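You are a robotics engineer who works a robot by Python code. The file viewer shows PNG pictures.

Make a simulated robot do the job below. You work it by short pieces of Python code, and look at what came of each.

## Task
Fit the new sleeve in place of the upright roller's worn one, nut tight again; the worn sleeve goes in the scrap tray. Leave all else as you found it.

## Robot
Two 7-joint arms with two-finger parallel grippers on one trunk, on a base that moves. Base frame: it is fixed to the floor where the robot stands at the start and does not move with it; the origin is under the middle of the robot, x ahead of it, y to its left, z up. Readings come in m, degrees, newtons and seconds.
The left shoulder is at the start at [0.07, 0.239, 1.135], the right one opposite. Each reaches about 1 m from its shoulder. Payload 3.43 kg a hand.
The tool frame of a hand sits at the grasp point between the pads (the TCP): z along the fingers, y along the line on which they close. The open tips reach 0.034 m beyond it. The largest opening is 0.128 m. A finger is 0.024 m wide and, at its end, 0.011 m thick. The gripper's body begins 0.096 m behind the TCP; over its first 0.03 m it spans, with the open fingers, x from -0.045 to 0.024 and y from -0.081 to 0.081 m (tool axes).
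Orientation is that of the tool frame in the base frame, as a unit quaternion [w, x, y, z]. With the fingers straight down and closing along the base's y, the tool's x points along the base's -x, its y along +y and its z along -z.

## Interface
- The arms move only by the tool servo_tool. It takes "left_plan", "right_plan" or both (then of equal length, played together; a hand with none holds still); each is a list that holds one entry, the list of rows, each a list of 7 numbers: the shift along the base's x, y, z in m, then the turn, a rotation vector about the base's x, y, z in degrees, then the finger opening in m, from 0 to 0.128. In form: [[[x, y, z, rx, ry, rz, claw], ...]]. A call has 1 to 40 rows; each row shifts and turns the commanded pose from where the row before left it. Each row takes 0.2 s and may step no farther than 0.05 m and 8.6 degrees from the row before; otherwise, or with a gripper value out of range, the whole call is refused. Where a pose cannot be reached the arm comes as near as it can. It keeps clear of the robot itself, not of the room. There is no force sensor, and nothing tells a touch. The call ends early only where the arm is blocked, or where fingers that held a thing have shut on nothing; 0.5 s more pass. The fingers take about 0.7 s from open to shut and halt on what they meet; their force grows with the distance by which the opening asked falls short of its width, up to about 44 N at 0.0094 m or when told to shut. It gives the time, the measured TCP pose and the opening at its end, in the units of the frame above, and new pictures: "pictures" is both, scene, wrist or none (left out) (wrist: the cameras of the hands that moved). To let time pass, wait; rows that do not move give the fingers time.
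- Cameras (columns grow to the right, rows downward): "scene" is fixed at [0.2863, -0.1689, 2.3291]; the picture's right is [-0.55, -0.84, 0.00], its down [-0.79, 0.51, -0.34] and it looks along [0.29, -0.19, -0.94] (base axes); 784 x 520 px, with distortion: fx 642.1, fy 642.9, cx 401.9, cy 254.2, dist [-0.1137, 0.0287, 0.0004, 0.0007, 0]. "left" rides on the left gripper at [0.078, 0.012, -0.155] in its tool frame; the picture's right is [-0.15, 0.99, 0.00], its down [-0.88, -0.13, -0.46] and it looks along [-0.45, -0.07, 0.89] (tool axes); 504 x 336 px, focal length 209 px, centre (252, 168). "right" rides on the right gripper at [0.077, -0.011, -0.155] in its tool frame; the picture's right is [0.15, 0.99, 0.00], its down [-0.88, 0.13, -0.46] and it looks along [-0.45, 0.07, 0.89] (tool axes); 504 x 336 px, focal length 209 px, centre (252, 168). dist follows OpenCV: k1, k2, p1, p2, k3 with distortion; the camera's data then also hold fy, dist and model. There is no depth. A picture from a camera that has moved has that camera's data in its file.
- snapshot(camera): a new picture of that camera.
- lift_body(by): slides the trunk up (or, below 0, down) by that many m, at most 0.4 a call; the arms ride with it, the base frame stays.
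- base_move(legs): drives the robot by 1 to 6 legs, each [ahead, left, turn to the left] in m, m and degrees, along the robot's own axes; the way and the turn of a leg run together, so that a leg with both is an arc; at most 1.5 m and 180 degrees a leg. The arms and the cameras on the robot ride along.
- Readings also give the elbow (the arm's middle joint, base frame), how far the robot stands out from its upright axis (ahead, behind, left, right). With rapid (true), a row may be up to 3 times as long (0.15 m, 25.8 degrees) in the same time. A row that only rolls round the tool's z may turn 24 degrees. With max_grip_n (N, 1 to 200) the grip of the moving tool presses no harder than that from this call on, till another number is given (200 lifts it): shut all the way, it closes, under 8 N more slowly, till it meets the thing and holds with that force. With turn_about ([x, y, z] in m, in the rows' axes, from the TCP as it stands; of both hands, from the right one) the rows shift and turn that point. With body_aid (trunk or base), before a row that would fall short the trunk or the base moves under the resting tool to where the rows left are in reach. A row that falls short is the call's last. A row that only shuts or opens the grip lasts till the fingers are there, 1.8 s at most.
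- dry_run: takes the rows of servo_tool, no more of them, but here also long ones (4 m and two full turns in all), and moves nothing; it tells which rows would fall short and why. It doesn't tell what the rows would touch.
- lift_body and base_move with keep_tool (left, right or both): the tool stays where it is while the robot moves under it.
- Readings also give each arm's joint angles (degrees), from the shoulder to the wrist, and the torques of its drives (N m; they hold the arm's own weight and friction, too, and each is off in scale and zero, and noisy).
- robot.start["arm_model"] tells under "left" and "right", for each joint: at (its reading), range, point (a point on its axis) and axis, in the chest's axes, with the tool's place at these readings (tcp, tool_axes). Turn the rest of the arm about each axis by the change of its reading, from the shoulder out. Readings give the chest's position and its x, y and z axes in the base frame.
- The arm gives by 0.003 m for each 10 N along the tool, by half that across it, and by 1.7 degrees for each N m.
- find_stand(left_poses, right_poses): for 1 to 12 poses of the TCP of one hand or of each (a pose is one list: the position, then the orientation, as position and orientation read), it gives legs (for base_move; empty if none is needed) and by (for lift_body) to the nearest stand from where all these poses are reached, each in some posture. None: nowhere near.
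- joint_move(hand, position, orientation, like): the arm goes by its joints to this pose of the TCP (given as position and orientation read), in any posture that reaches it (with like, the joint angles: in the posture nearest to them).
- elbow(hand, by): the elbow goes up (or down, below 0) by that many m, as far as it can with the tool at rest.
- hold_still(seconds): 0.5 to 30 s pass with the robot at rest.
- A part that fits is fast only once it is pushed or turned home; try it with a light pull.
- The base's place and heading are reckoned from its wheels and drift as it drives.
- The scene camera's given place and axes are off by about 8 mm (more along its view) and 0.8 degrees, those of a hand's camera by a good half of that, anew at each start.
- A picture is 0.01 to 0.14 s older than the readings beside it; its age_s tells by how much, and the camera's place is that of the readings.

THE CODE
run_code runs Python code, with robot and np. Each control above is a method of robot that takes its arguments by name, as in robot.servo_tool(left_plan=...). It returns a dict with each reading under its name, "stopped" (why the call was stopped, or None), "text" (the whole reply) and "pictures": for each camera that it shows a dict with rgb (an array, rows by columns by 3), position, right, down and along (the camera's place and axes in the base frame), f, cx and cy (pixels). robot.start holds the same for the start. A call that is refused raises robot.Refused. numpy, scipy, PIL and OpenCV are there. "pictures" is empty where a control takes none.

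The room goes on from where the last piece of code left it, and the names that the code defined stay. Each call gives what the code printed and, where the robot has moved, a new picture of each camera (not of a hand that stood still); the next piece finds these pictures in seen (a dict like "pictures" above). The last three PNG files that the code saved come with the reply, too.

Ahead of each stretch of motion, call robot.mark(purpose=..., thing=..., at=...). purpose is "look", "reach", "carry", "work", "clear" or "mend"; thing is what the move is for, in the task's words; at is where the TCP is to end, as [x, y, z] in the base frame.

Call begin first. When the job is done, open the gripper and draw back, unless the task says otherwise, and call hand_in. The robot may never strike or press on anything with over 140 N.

Request:
begin()

```text
The code runs in /workdir/runs/start0.
t: 0.0
left_position: [0.7458, 0.1042, 1.237]
left_orientation: [-0.001, 0.0, 1.0, 0.001]
left_width: 0.1278
left_joint angles: [116.4, -0.2, -86.9, 22.5, -82.0, 115.2, -154.8]
left_joint torques: [31.97, 0.78, 5.32, -0.62, -0.35, -0.16, 0.19]
left_elbow: [0.4528, 0.2043, 1.3269]
right_position: [0.4777, -0.4639, 1.2567]
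right_orientation: [0.0, 0.0, 1.0, 0.002]
right_width: 0.1278
right_joint angles: [-12.4, 129.8, 31.7, 91.6, -50.1, 101.0, -158.6]
right_joint torques: [12.19, 14.43, 7.98, -5.29, 0.08, 0.15, -0.15]
right_elbow: [0.1577, -0.5586, 1.4099]
trunk travel left (down, up): [-0.615, 0.325]
robot x, y, heading: [-0.0001, -0.003, 0.1]
stands out: [0.801, 0.299, 0.299, 0.645]
chest position: [0.0042, -0.0016, 1.1337]
chest axes: [[1.0, 0.0, -0.0039], [0.0, 1.0, 0.0016], [0.0039, -0.0016, 1.0]]
at 0 s; pictures: scene, right, left
```

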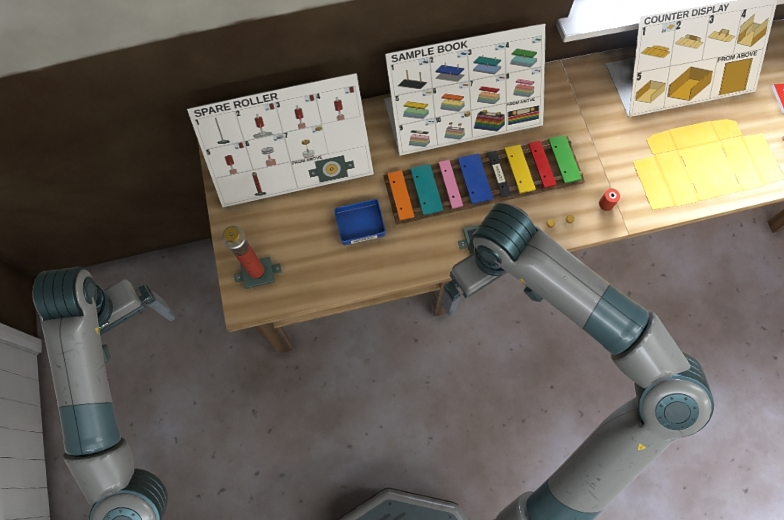

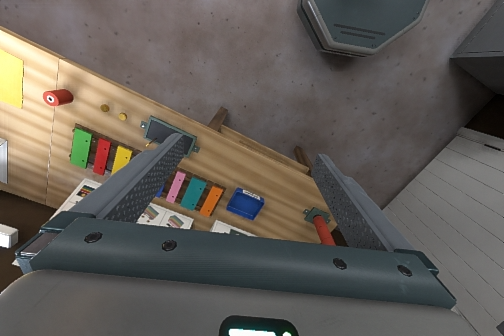

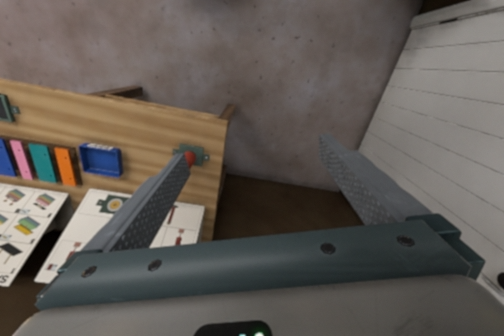

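```python
from PIL import Image
import cv2
print(robot.start.keys())
print(robot.start['text'])
print(robot.start['arm_model'])
P0=robot.start['pictures']
for k,v in P0.items():
    print(k,{a:b for a,b in v.items() if a!='rgb'}, v['rgb'].shape)
def crop(p,box,s,name):
    im=Image.fromarray(p['rgb'] if isinstance(p,dict) else p).crop(box)
    im=im.resize((int(im.width*s),int(im.height*s)),Image.BICUBIC); im.save(name)
crop(P0['scene'],(180,65,380,215),6,'a.png')
crop(P0['scene'],(200,190,400,310),6,'b.png')
crop(P0['scene'],(440,150,640,280),6,'c.png')
```

```text
dict_keys(['stopped', 'text', 't', 'left_position', 'left_orientation', 'left_width', 'left_joint angles', 'left_joint torques', 'left_elbow', 'right_position', 'right_orientation', 'right_width', 'right_joint angles', 'right_joint torques', 'right_elbow', 'trunk travel left (down, up)', 'robot x, y, heading', 'stands out', 'chest position', 'chest axes', 'pictures', 'arm_model'])
t: 0.0
left_position: [0.7458, 0.1042, 1.237]
left_orientation: [-0.001, 0.0, 1.0, 0.001]
left_width: 0.1278
left_joint angles: [116.4, -0.2, -86.9, 22.5, -82.0, 115.2, -154.8]
left_joint torques: [31.97, 0.78, 5.32, -0.62, -0.35, -0.16, 0.19]
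left_elbow: [0.4528, 0.2043, 1.3269]
right_position: [0.4777, -0.4639, 1.2567]
right_orientation: [0.0, 0.0, 1.0, 0.002]
right_width: 0.1278
right_joint angles: [-12.4, 129.8, 31.7, 91.6, -50.1, 101.0, -158.6]
right_joint torques: [12.19, 14.43, 7.98, -5.29, 0.08, 0.15, -0.15]
right_elbow: [0.1577, -0.5586, 1.4099]
trunk travel left (down, up): [-0.615, 0.325]
robot x, y, heading: [-0.0001, -0.003, 0.1]
stands out: [0.801, 0.299, 0.299, 0.645]
chest position: [0.0042, -0.0016, 1.1337]
chest axes: [[1.0, 0.0, -0.0039], [0.0, 1.0, 0.0016], [0.0039, -0.0016, 1.0]]
{'left': {'at': [116.38, -0.16, -86.93, 22.5, -81.97, 115.23, -154.83], 'range': [[-66.0, 170.0], [-23.0, 147.0], [-147.0, 147.0], [2.0, 144.0], [-164.0, 164.0], [-115.0, 115.0], [-172.0, 172.0]], 'point': [[0.0656, 0.1651, 0.0004], [0.0656, 0.2413, 0.0002], [0.1805, 0.241, 0.0578], [0.4477, 0.2078, 0.1937], [0.5476, 0.1966, 0.2444], [0.7343, 0.1087, 0.3433], [0.7347, 0.1086, 0.2883]], 'axis': [[0.0, -1.0, 0.0016], [-0.4479, 0.0015, 0.8941], [-0.8941, 0.002, -0.4479], [0.4471, -0.055, -0.8928], [-0.8159, 0.384, -0.4322], [0.4254, 0.905, 0.0009], [-0.0064, 0.002, 1.0]], 'slides': [False, False, False, False, False, False, False], 'tcp': [0.7359, 0.1082, 0.1073], 'tool_axes': [[-1.0, 0.0001, -0.0064], [0.0001, 1.0, -0.002], [0.0064, -0.002, -1.0]]}, 'right': {'at': [-12.39, 129.75, 31.7, 91.62, -50.1, 101.04, -158.64], 'range': [[-66.0, 170.0], [-23.0, 147.0], [-147.0, 147.0], [2.0, 144.0], [-164.0, 164.0], [-115.0, 115.0], [-172.0, 172.0]], 'point': [[0.0656, -0.1614, 0.0009], [0.0656, -0.2376, 0.001], [0.0829, -0.3363, 0.0815], [0.1532, -0.5555, 0.2764], [0.2568, -0.5417, 0.3182], [0.4657, -0.4598, 0.3634], [0.4661, -0.4599, 0.3084]], 'axis': [[0.0, -1.0, 0.0016], [-0.9775, 0.0003, 0.2108], [0.1348, -0.7678, 0.6264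], [-0.3758, 0.5453, 0.7493], [0.9127, 0.358, 0.1973], [-0.3643, 0.9313, -0.0044], [0.0071, -0.002, -1.0]], 'slides': [False, False, False, False, False, False, False], 'tcp': [0.4674, -0.4602, 0.1274], 'tool_axes': [[-1.0, -0.0001, -0.0071], [-0.0001, 1.0, -0.002], [0.0071, -0.002, -1.0]]}}
scene {'position': array([ 0.2863, -0.1689,  2.3291]), 'right': array([-0.5458, -0.8379,  0.    ]), 'down': array([-0.7868,  0.5125, -0.3439]), 'along': array([ 0.2882, -0.1877, -0.939 ]), 'f': 642.1, 'cx': 401.9, 'cy': 254.2, 'fy': 642.9, 'dist': array([-0.1137,  0.0287,  0.0004,  0.0007,  0.    ]), 'model': 'radial', 'age_s': 0.072} (520, 784, 3)
right {'position': array([ 0.4002, -0.476 ,  1.4122]), 'right': array([-0.1478,  0.989 ,  0.0013]), 'down': array([0.8808, 0.131 , 0.455 ]), 'along': array([ 0.4499,  0.0684, -0.8904]), 'f': 208.7, 'cx': 252.0, 'cy': 168.0, 'age_s': 0.041} (336, 504, 3)
left {'position': array([0.6672, 0.1144, 1.3927]), 'right': array([0.1468, 0.9892, 0.0012]), 'down': array([ 0.8817, -0.1314,  0.4532]), 'along': array([ 0.4484, -0.0654, -0.8914]), 'f': 208.7, 'cx': 252.0, 'cy': 168.0, 'age_s': 0.051} (336, 504, 3)
at 0 s; pictures: a.png, b.png, c.png
```

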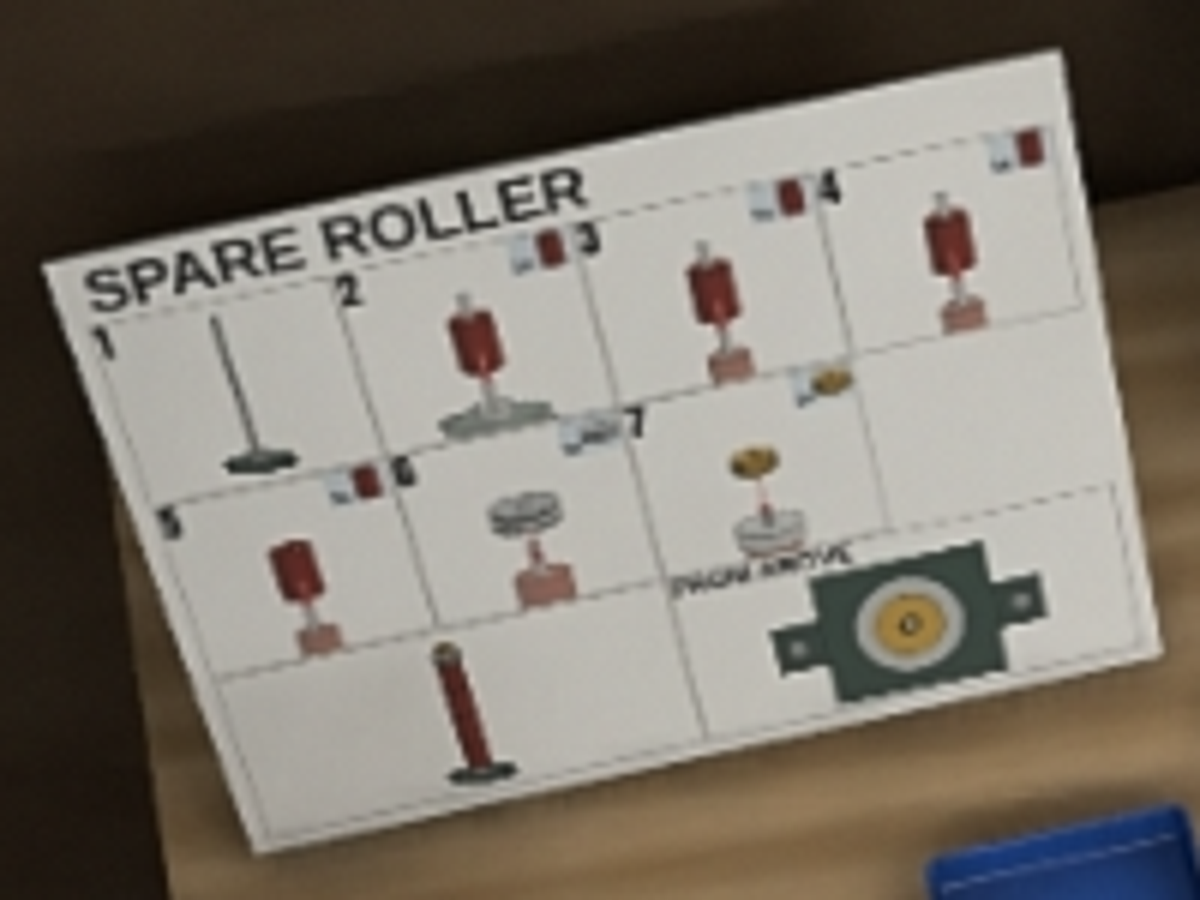

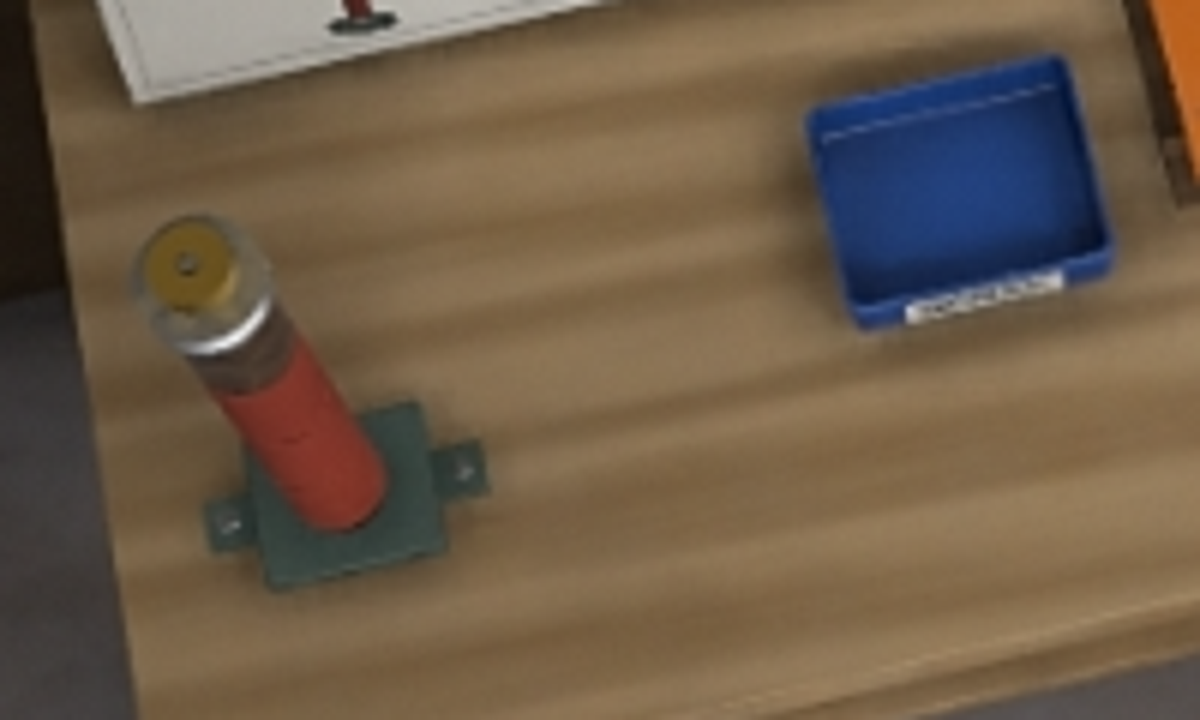

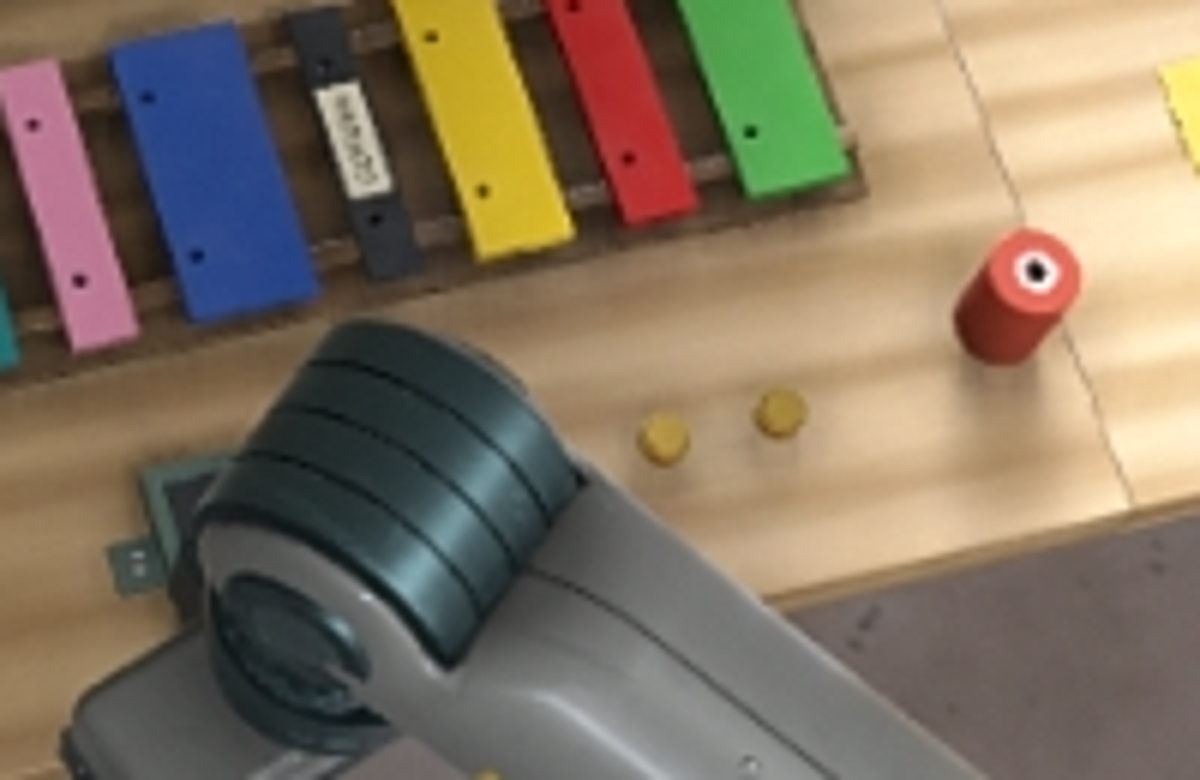

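```python
def ray(p,u,v):
    if 'dist' in p and p['dist'] is not None:
        K=np.array([[p['f'],0,p['cx']],[0,p.get('fy',p['f']),p['cy']],[0,0,1]])
        x,y=cv2.undistortPoints(np.array([[[u,v]]],float),K,np.array(p['dist'],float))[0,0]
    else:
        x=(u-p['cx'])/p['f'];y=(v-p['cy'])/p['f']
    d=np.array(p['right'])*x+np.array(p['down'])*y+np.array(p['along'])
    return np.array(p['position']),d/np.linalg.norm(d)
def atz(p,u,v,z):
    o,d=ray(p,u,v); return o+d*(z-o[2])/d[2]
def proj(p,X):
    X=np.atleast_2d(X)-np.array(p['position'])
    c=np.stack([X@np.array(p['right']),X@np.array(p['down']),X@np.array(p['along'])],1)
    x=c[:,0]/c[:,2];y=c[:,1]/c[:,2]
    if 'dist' in p and p['dist'] is not None:
        k1,k2,p1,p2,k3=p['dist'];r2=x*x+y*y;k=1+k1*r2+k2*r2*r2+k3*r2**3
        x,y=x*k+2*p1*x*y+p2*(r2+2*x*x),y*k+p1*(r2+2*y*y)+2*p2*x*y
    return np.stack([p['f']*x+p['cx'],p.get('fy',p['f'])*y+p['cy']],1)
def tri(obs):
    A=np.zeros((3,3));b=np.zeros(3);R=[]
    for p,u,v in obs:
        o,d=ray(p,u,v);M=np.eye(3)-np.outer(d,d);A+=M;b+=M@o;R.append((o,M))
    X=np.linalg.solve(A,b)
    return X,[round(float(np.linalg.norm(M@(X-o))),4) for o,M in R]
crop(P0['right'],(20,60,220,190),6,'a.png')
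crop(P0['right'],(200,150,380,270),6,'b.png')
crop(P0['left'],(60,100,260,230),6,'c.png')
```

```text
at 0 s; pictures: a.png, b.png, c.png
```

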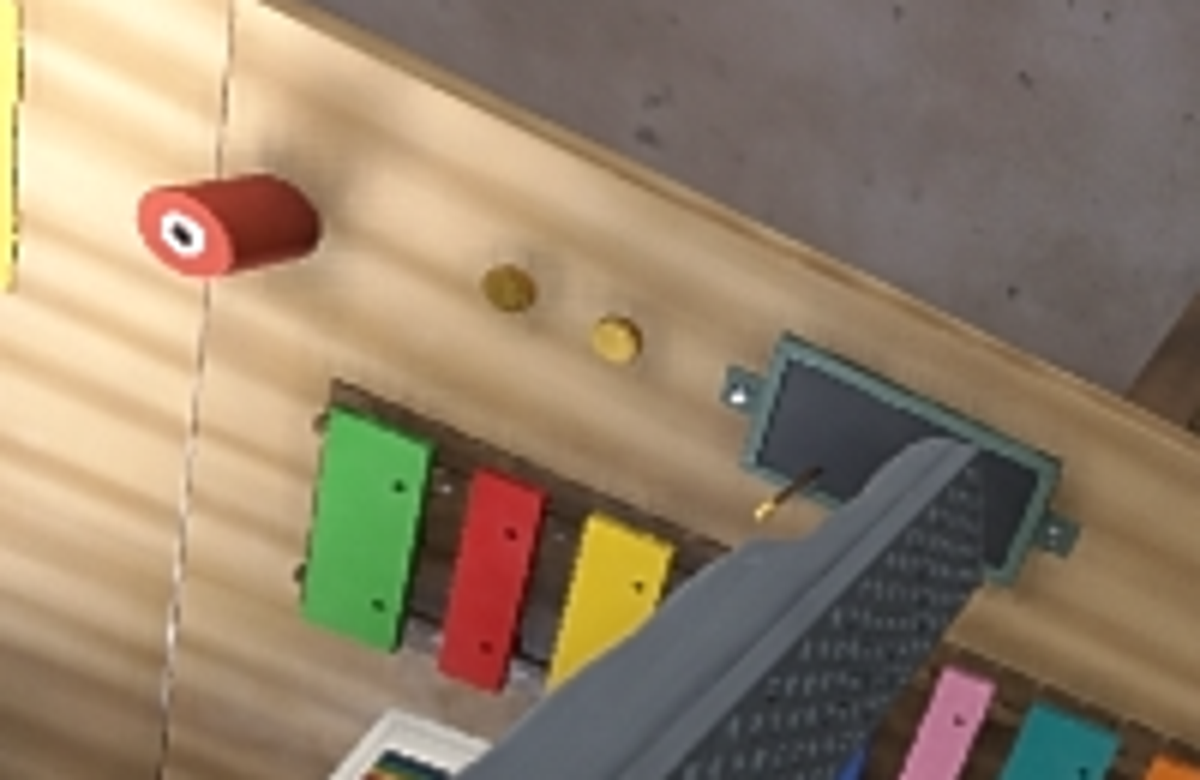

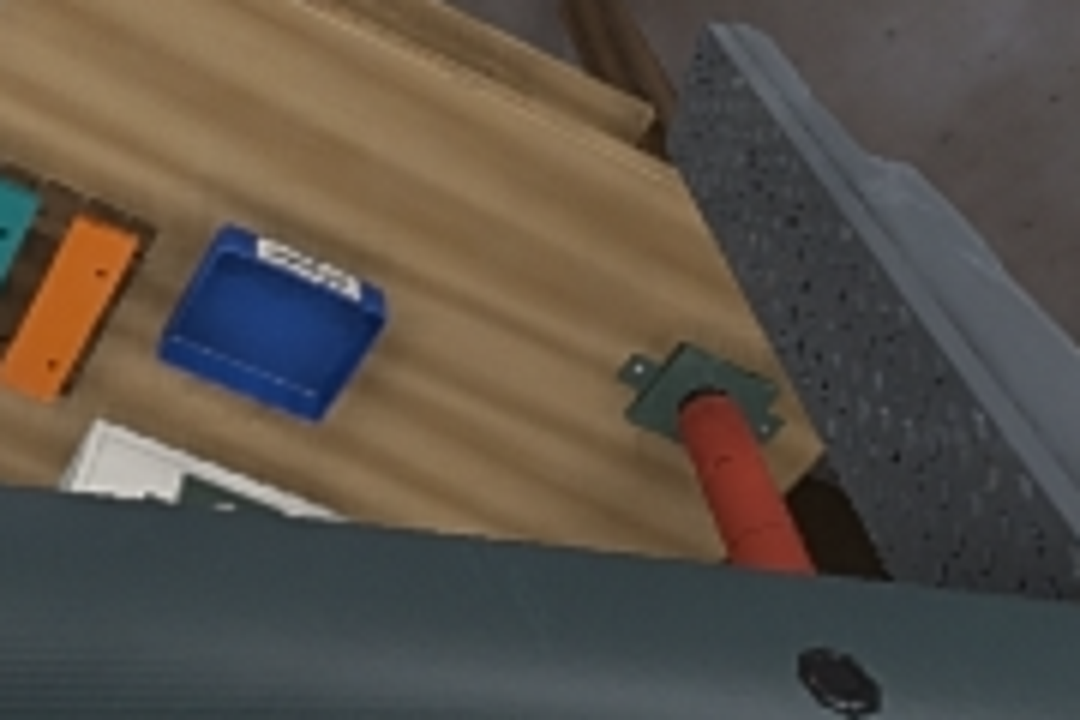

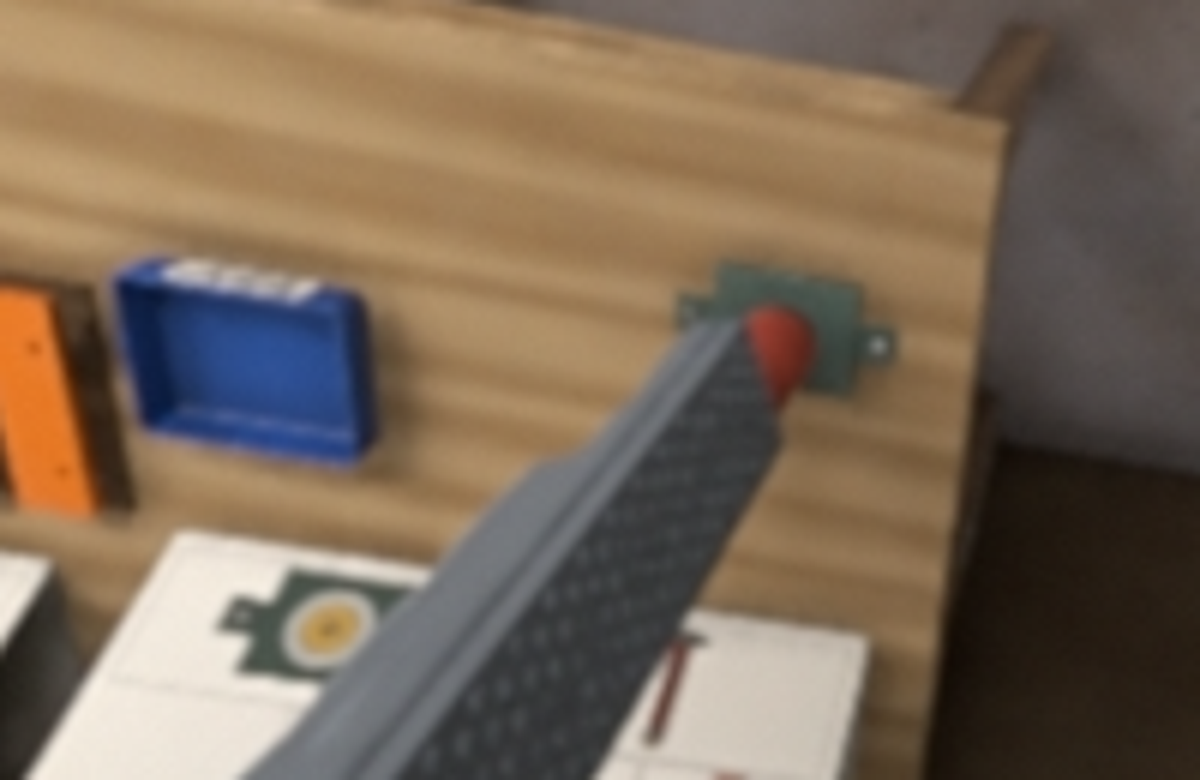

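```python
S,R_,L_=P0['scene'],P0['right'],P0['left']
def c(p,x0,y0,s,x,y): return (p,x0+x/s-0.5,y0+y/s-0.5)
np.set_printoptions(precision=4,suppress=True)
print('screw R',tri([c(S,200,190,6,463,470),c(R_,200,150,6,638,369),c(L_,60,100,6,692,312)]))
print('screw L',tri([c(S,200,190,6,229,524),c(R_,200,150,6,765,427),c(L_,60,100,6,878,345)]))
print('sleeve top',tri([c(S,440,150,6,1036,271),c(R_,20,60,6,182,234)]))
print('knob1',tri([c(S,440,150,6,781,411),c(R_,20,60,6,508,290)]))
print('knob2',tri([c(S,440,150,6,664,436),c(R_,20,60,6,615,342)]))
print('book screw',tri([c(S,440,150,6,138,565),c(R_,20,60,6,1053,535)]))
print('table corner',tri([(S,227.5,330),c(L_,60,100,6,1005,125)]))
print('tray far left top',tri([c(S,200,190,6,808,112),c(R_,200,150,6,318,420),c(L_,60,100,6,358,462)]))
print('tray far right top',tri([c(S,200,190,6,1062,55),c(R_,200,150,6,160,355),c(L_,60,100,6,140,430)]))
print('tray near right top',tri([c(S,200,190,6,1112,245),c(R_,200,150,6,215,250),c(L_,60,100,6,115,278)]))
print('tray near left top',tri([c(S,200,190,6,852,305),c(R_,200,150,6,385,320),c(L_,60,100,6,352,302)]))
for z in (0.95,1.0,1.05,1.1): print(z,atz(*c(S,200,190,6,188,264),z))
```

```text
screw R (array([ 0.9053, -0.1843,  0.7418]), [0.0157, 0.0062, 0.01])
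screw L (array([ 0.9394, -0.0854,  0.7437]), [0.0154, 0.0062, 0.0098])
sleeve top (array([ 0.5943, -1.0608,  0.757 ]), [0.006, 0.006])
knob1 (array([ 0.6237, -0.9616,  0.6675]), [0.005, 0.005])
knob2 (array([ 0.65  , -0.9153,  0.648 ]), [0.0035, 0.0035])
book screw (array([ 0.7258, -0.6506,  0.6758]), [0.006, 0.006])
table corner (array([0.8338, 0.0053, 0.73  ]), [0.0148, 0.0148])
tray far left top (array([ 0.9608, -0.395 ,  0.7626]), [0.0148, 0.006, 0.0107])
tray far right top (array([ 0.9206, -0.5041,  0.7664]), [0.0149, 0.0065, 0.0102])
tray near right top (array([ 0.8343, -0.4755,  0.7632]), [0.0132, 0.0029, 0.0111])
tray near left top (array([ 0.8717, -0.3629,  0.7587]), [0.0164, 0.0036, 0.0157])
0.95 [ 0.9707 -0.1379  0.95  ]
1.0 [ 0.9459 -0.139   1.    ]
1.05 [ 0.9211 -0.1402  1.05  ]
1.1 [ 0.8963 -0.1413  1.1   ]
at 0 s; pictures: none, as the robot has not moved
```

```python
from scipy.spatial.transform import Rotation as Rot
from scipy.optimize import least_squares
print('table edge',atz(S,227.5,330,0.73),atz(S,440,284,0.73),atz(S,629,235,0.73),atz(S,783,198,0.73))
print('table back',atz(S,375,97,0.73),atz(S,565,58,0.73))
print('left wall floor',atz(L_,360,150,0),atz(L_,410,35,0),atz(S,42,355,0),atz(S,45,500,0))
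print('back wall floor',atz(L_,230,174,0),atz(L_,335,190,0))
print('legs',atz(S,284,349,0),atz(S,440,313,0))
print('card top', tri([(S,188,108),(L_,200,330)]))
print('card bottom',atz(S,222,207,0.735),atz(S,373,174,0.735))
print('sleeve',atz(*c(S,440,150,6,1036,271),0.795),atz(*c(R_,20,60,6,182,234),0.795),atz(*c(S,440,150,6,998,322),0.73),atz(*c(R_,20,60,6,275,218),0.73))
AM=robot.start['arm_model']
def fk(hand,q):
    m=AM[hand];R=np.eye(3);t=np.zeros(3);pts=[]
    for i in range(7):
        p=np.array(m['point'][i]);a=np.array(m['axis'][i]);a=a/np.linalg.norm(a)
        pts.append(R@p+t)
        Ri=Rot.from_rotvec(a*np.radians(q[i]-m['at'][i])).as_matrix()
        t=R@(p-Ri@p)+t;R=R@Ri
    return R@np.array(m['tcp'])+t,R@np.array(m['tool_axes']).T,pts
print(fk('left',AM['left']['at'])[:2])
Image.fromarray(S['rgb']).resize((1568,1040),Image.BICUBIC).save('a.png')
```

```text
table edge [ 0.8482 -0.0003  0.73  ] [ 0.6535 -0.5267  0.73  ] [ 0.4867 -1.0363  0.73  ] [ 0.3267 -1.4933  0.73  ]
table back [ 1.2317 -0.6903  0.73  ] [ 1.0389 -1.2518  0.73  ]
left wall floor [1.3387 0.8001 0.    ] [0.6644 1.0205 0.    ] [1.406  0.7311 0.    ] [0.9159 0.9324 0.    ]
back wall floor [ 1.3937 -0.1606  0.    ] [1.6578 0.6333 0.    ]
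legs [ 0.927  -0.0672  0.    ] [ 0.7273 -0.6262  0.    ]
card top (array([ 1.288 , -0.1648,  1.0609]), [0.0453, 0.0453])
card bottom [ 1.1607 -0.1489  0.735 ] [ 1.0179 -0.5496  0.735 ]
sleeve [ 0.5926 -1.0379  0.795 ] [ 0.5776 -1.0282  0.795 ] [ 0.5952 -1.0429  0.73  ] [ 0.5807 -1.0363  0.73  ]
(array([0.7359, 0.1082, 0.1073]), array([[-1.    ,  0.0001,  0.0064],
       [ 0.0001,  1.    , -0.002 ],
       [-0.0064, -0.002 , -1.    ]]))
at 0 s; pictures: a.png
```

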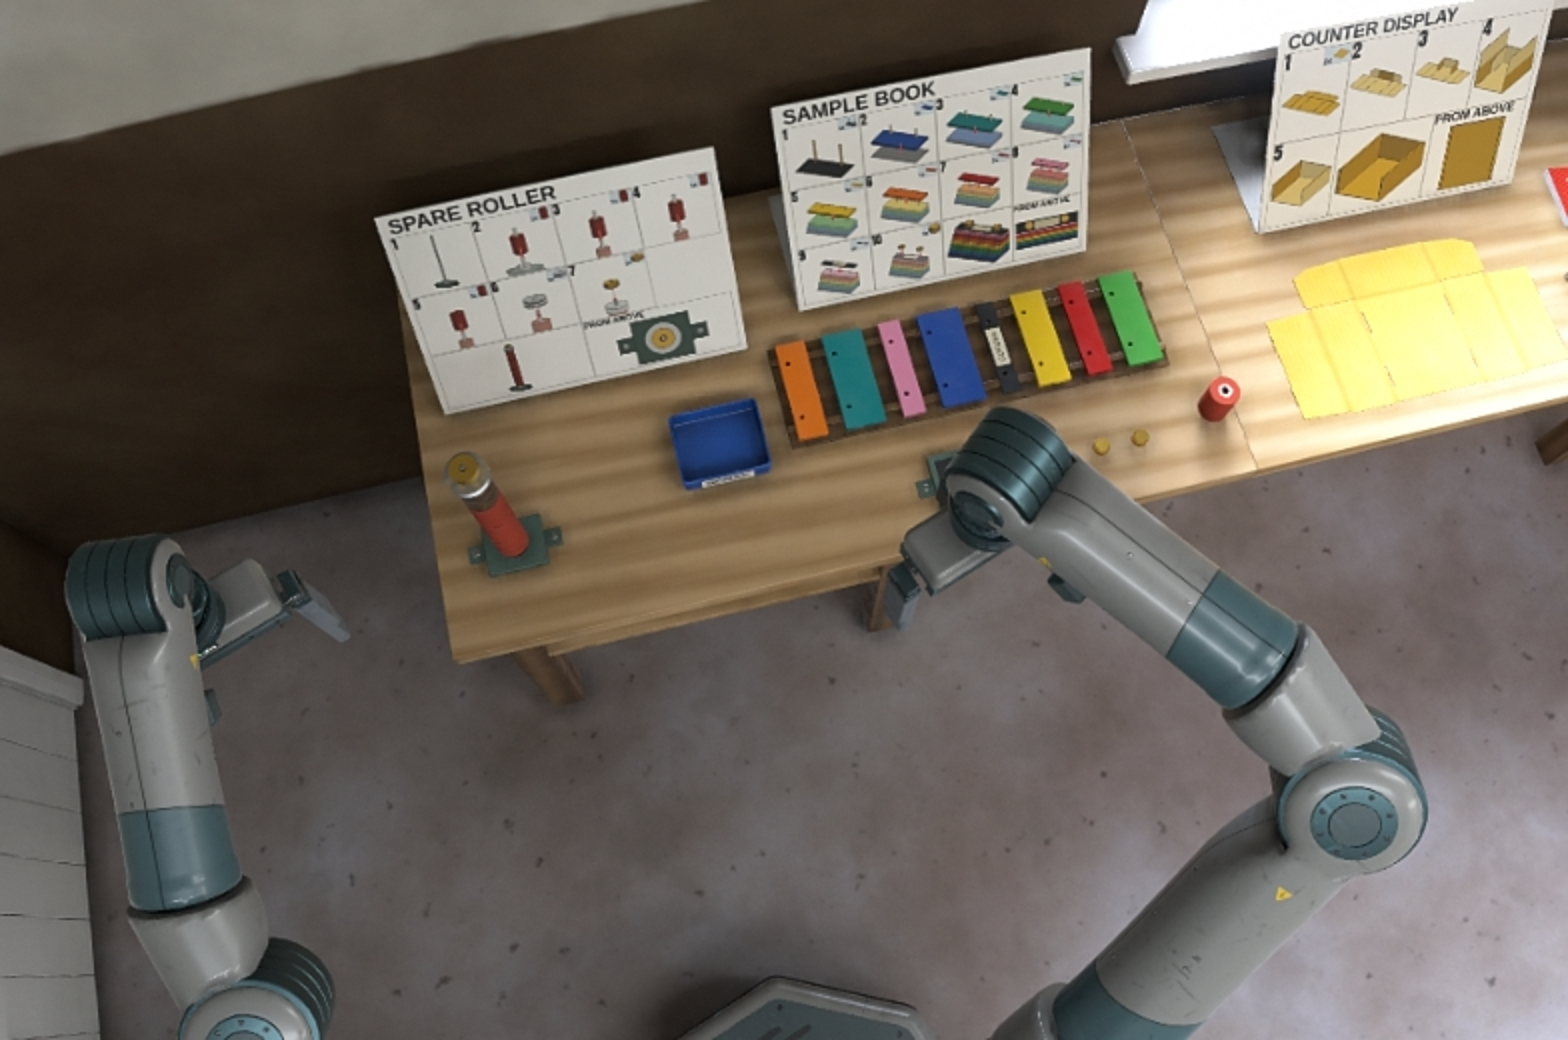

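```python
robot.mark(purpose="reach",thing="roller's nut",at=[0.922,-0.135,1.07])
r=robot.base_move(legs=[[0.394,-0.135,-19.2]])
print(r['text'])
```

```text
t: 3.4
left_position: [1.1039, -0.3467, 1.2355]
left_orientation: [-0.001, 0.168, 0.986, 0.001]
left_width: 0.1278
left_joint angles: [116.4, -0.5, -87.0, 21.8, -82.1, 115.3, -155.2]
left_joint torques: [32.7, 1.36, 4.52, -0.77, -0.41, -0.11, 0.23]
left_elbow: [0.8579, -0.1542, 1.3268]
right_position: [0.6616, -0.7938, 1.2559]
right_orientation: [-0.001, 0.168, 0.986, 0.003]
right_width: 0.1278
right_joint angles: [-12.4, 129.7, 31.7, 91.6, -50.1, 101.1, -158.7]
right_joint torques: [13.27, 15.41, 8.07, -5.35, 0.19, 0.25, -0.14]
right_elbow: [0.3325, -0.7774, 1.4086]
trunk travel left (down, up): [-0.615, 0.325]
robot x, y, heading: [0.3664, -0.1999, -19.2]
stands out: [0.803, 0.299, 0.299, 0.646]
chest position: [0.3677, -0.2012, 1.1354]
chest axes: [[0.9438, -0.3305, -0.0044], [0.3305, 0.9438, 0.002], [0.0035, -0.0033, 1.0]]
at 3 s; pictures: scene, right, left
```

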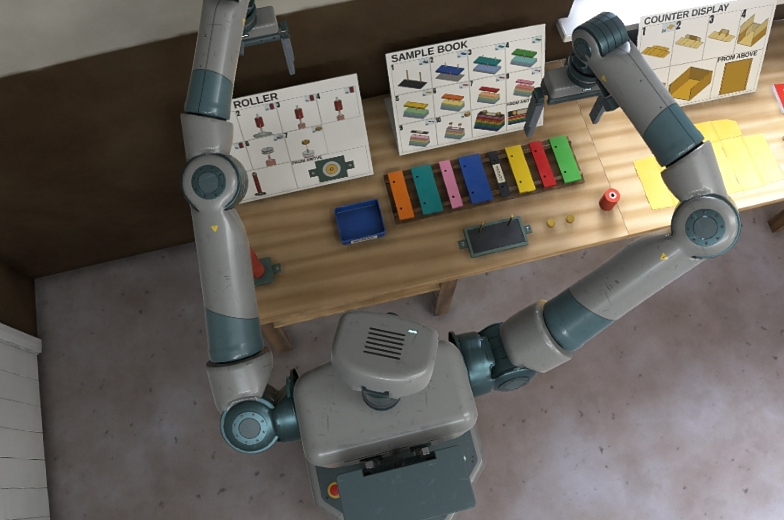

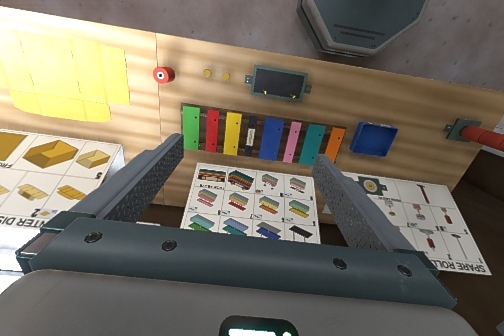

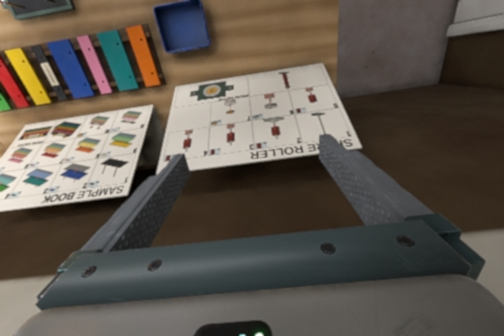

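```python
P1=dict(seen); last=r; r1=r
print({a:b for a,b in P1['left'].items() if a!='rgb'})
print({a:b for a,b in P1['right'].items() if a!='rgb'})
crop(P1['right'],(140,50,330,170),6,'a.png')
crop(P1['right'],(320,100,504,220),6,'b.png')
crop(P1['left'],(110,0,380,180),4.5,'c.png')
```

```text
{'position': array([ 1.034 , -0.3108,  1.391 ]), 'right': array([0.4653, 0.8851, 0.0022]), 'down': array([ 0.7892, -0.416 ,  0.4518]), 'along': array([ 0.4009, -0.2085, -0.8921]), 'f': 208.7, 'cx': 252.0, 'cy': 168.0, 'age_s': 0.051}
{'position': array([ 0.5851, -0.7798,  1.4114]), 'right': array([0.1888, 0.982 , 0.0048]), 'down': array([ 0.8748, -0.1704,  0.4536]), 'along': array([ 0.4463, -0.0814, -0.8912]), 'f': 208.7, 'cx': 252.0, 'cy': 168.0, 'age_s': 0.041}
at 3 s; pictures: a.png, b.png, c.png
```

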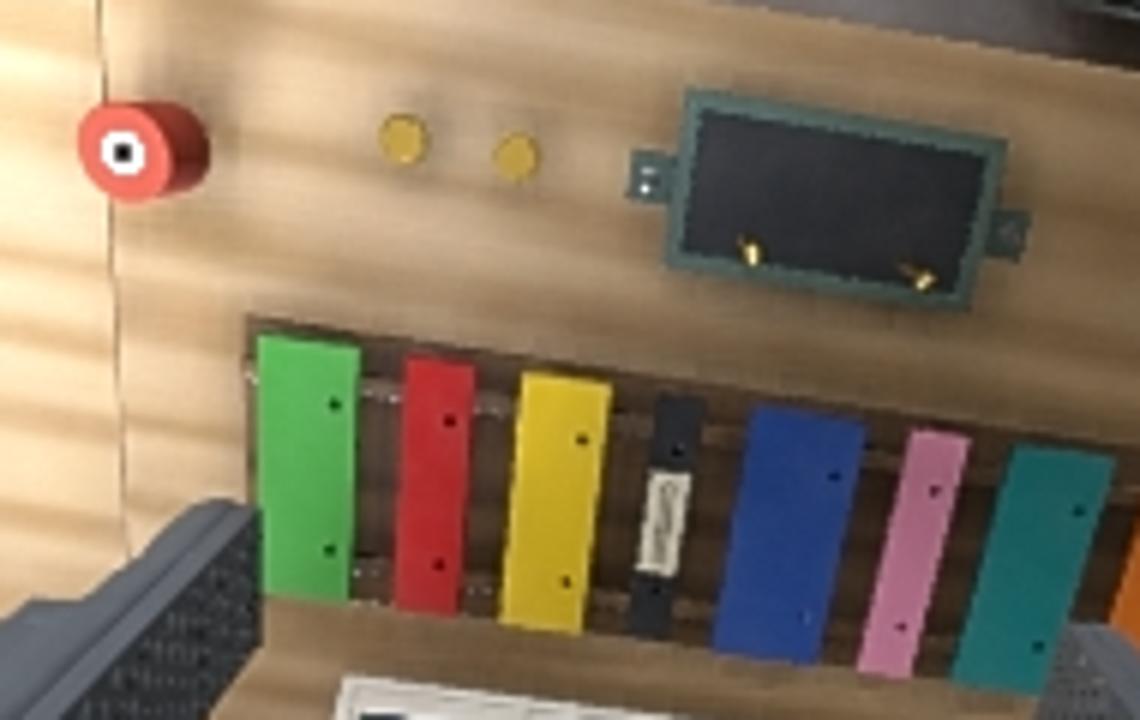

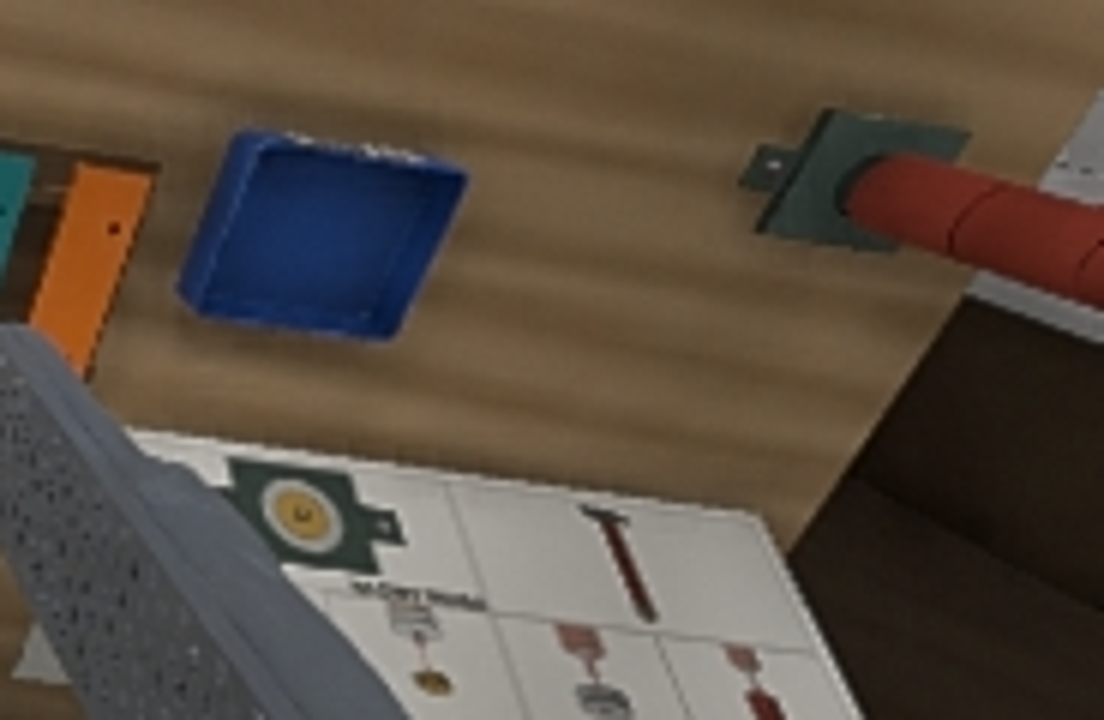

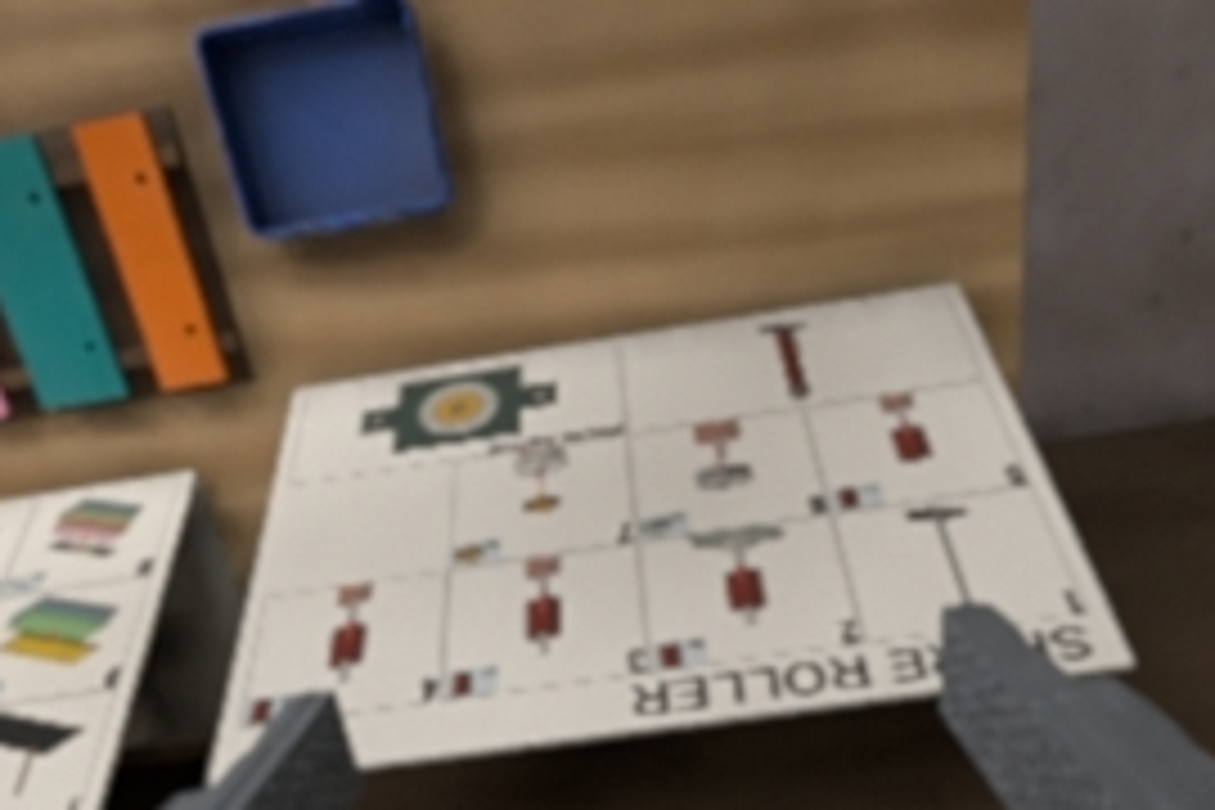

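```python
S1=P1['scene']
crop(S1,(375,125,595,265),6,'a.png')
crop(P0['right'],(130,140,280,230),8,'b.png')
crop(P0['left'],(0,120,130,230),8,'c.png')
```

```text
at 3 s; pictures: a.png, b.png, c.png
```

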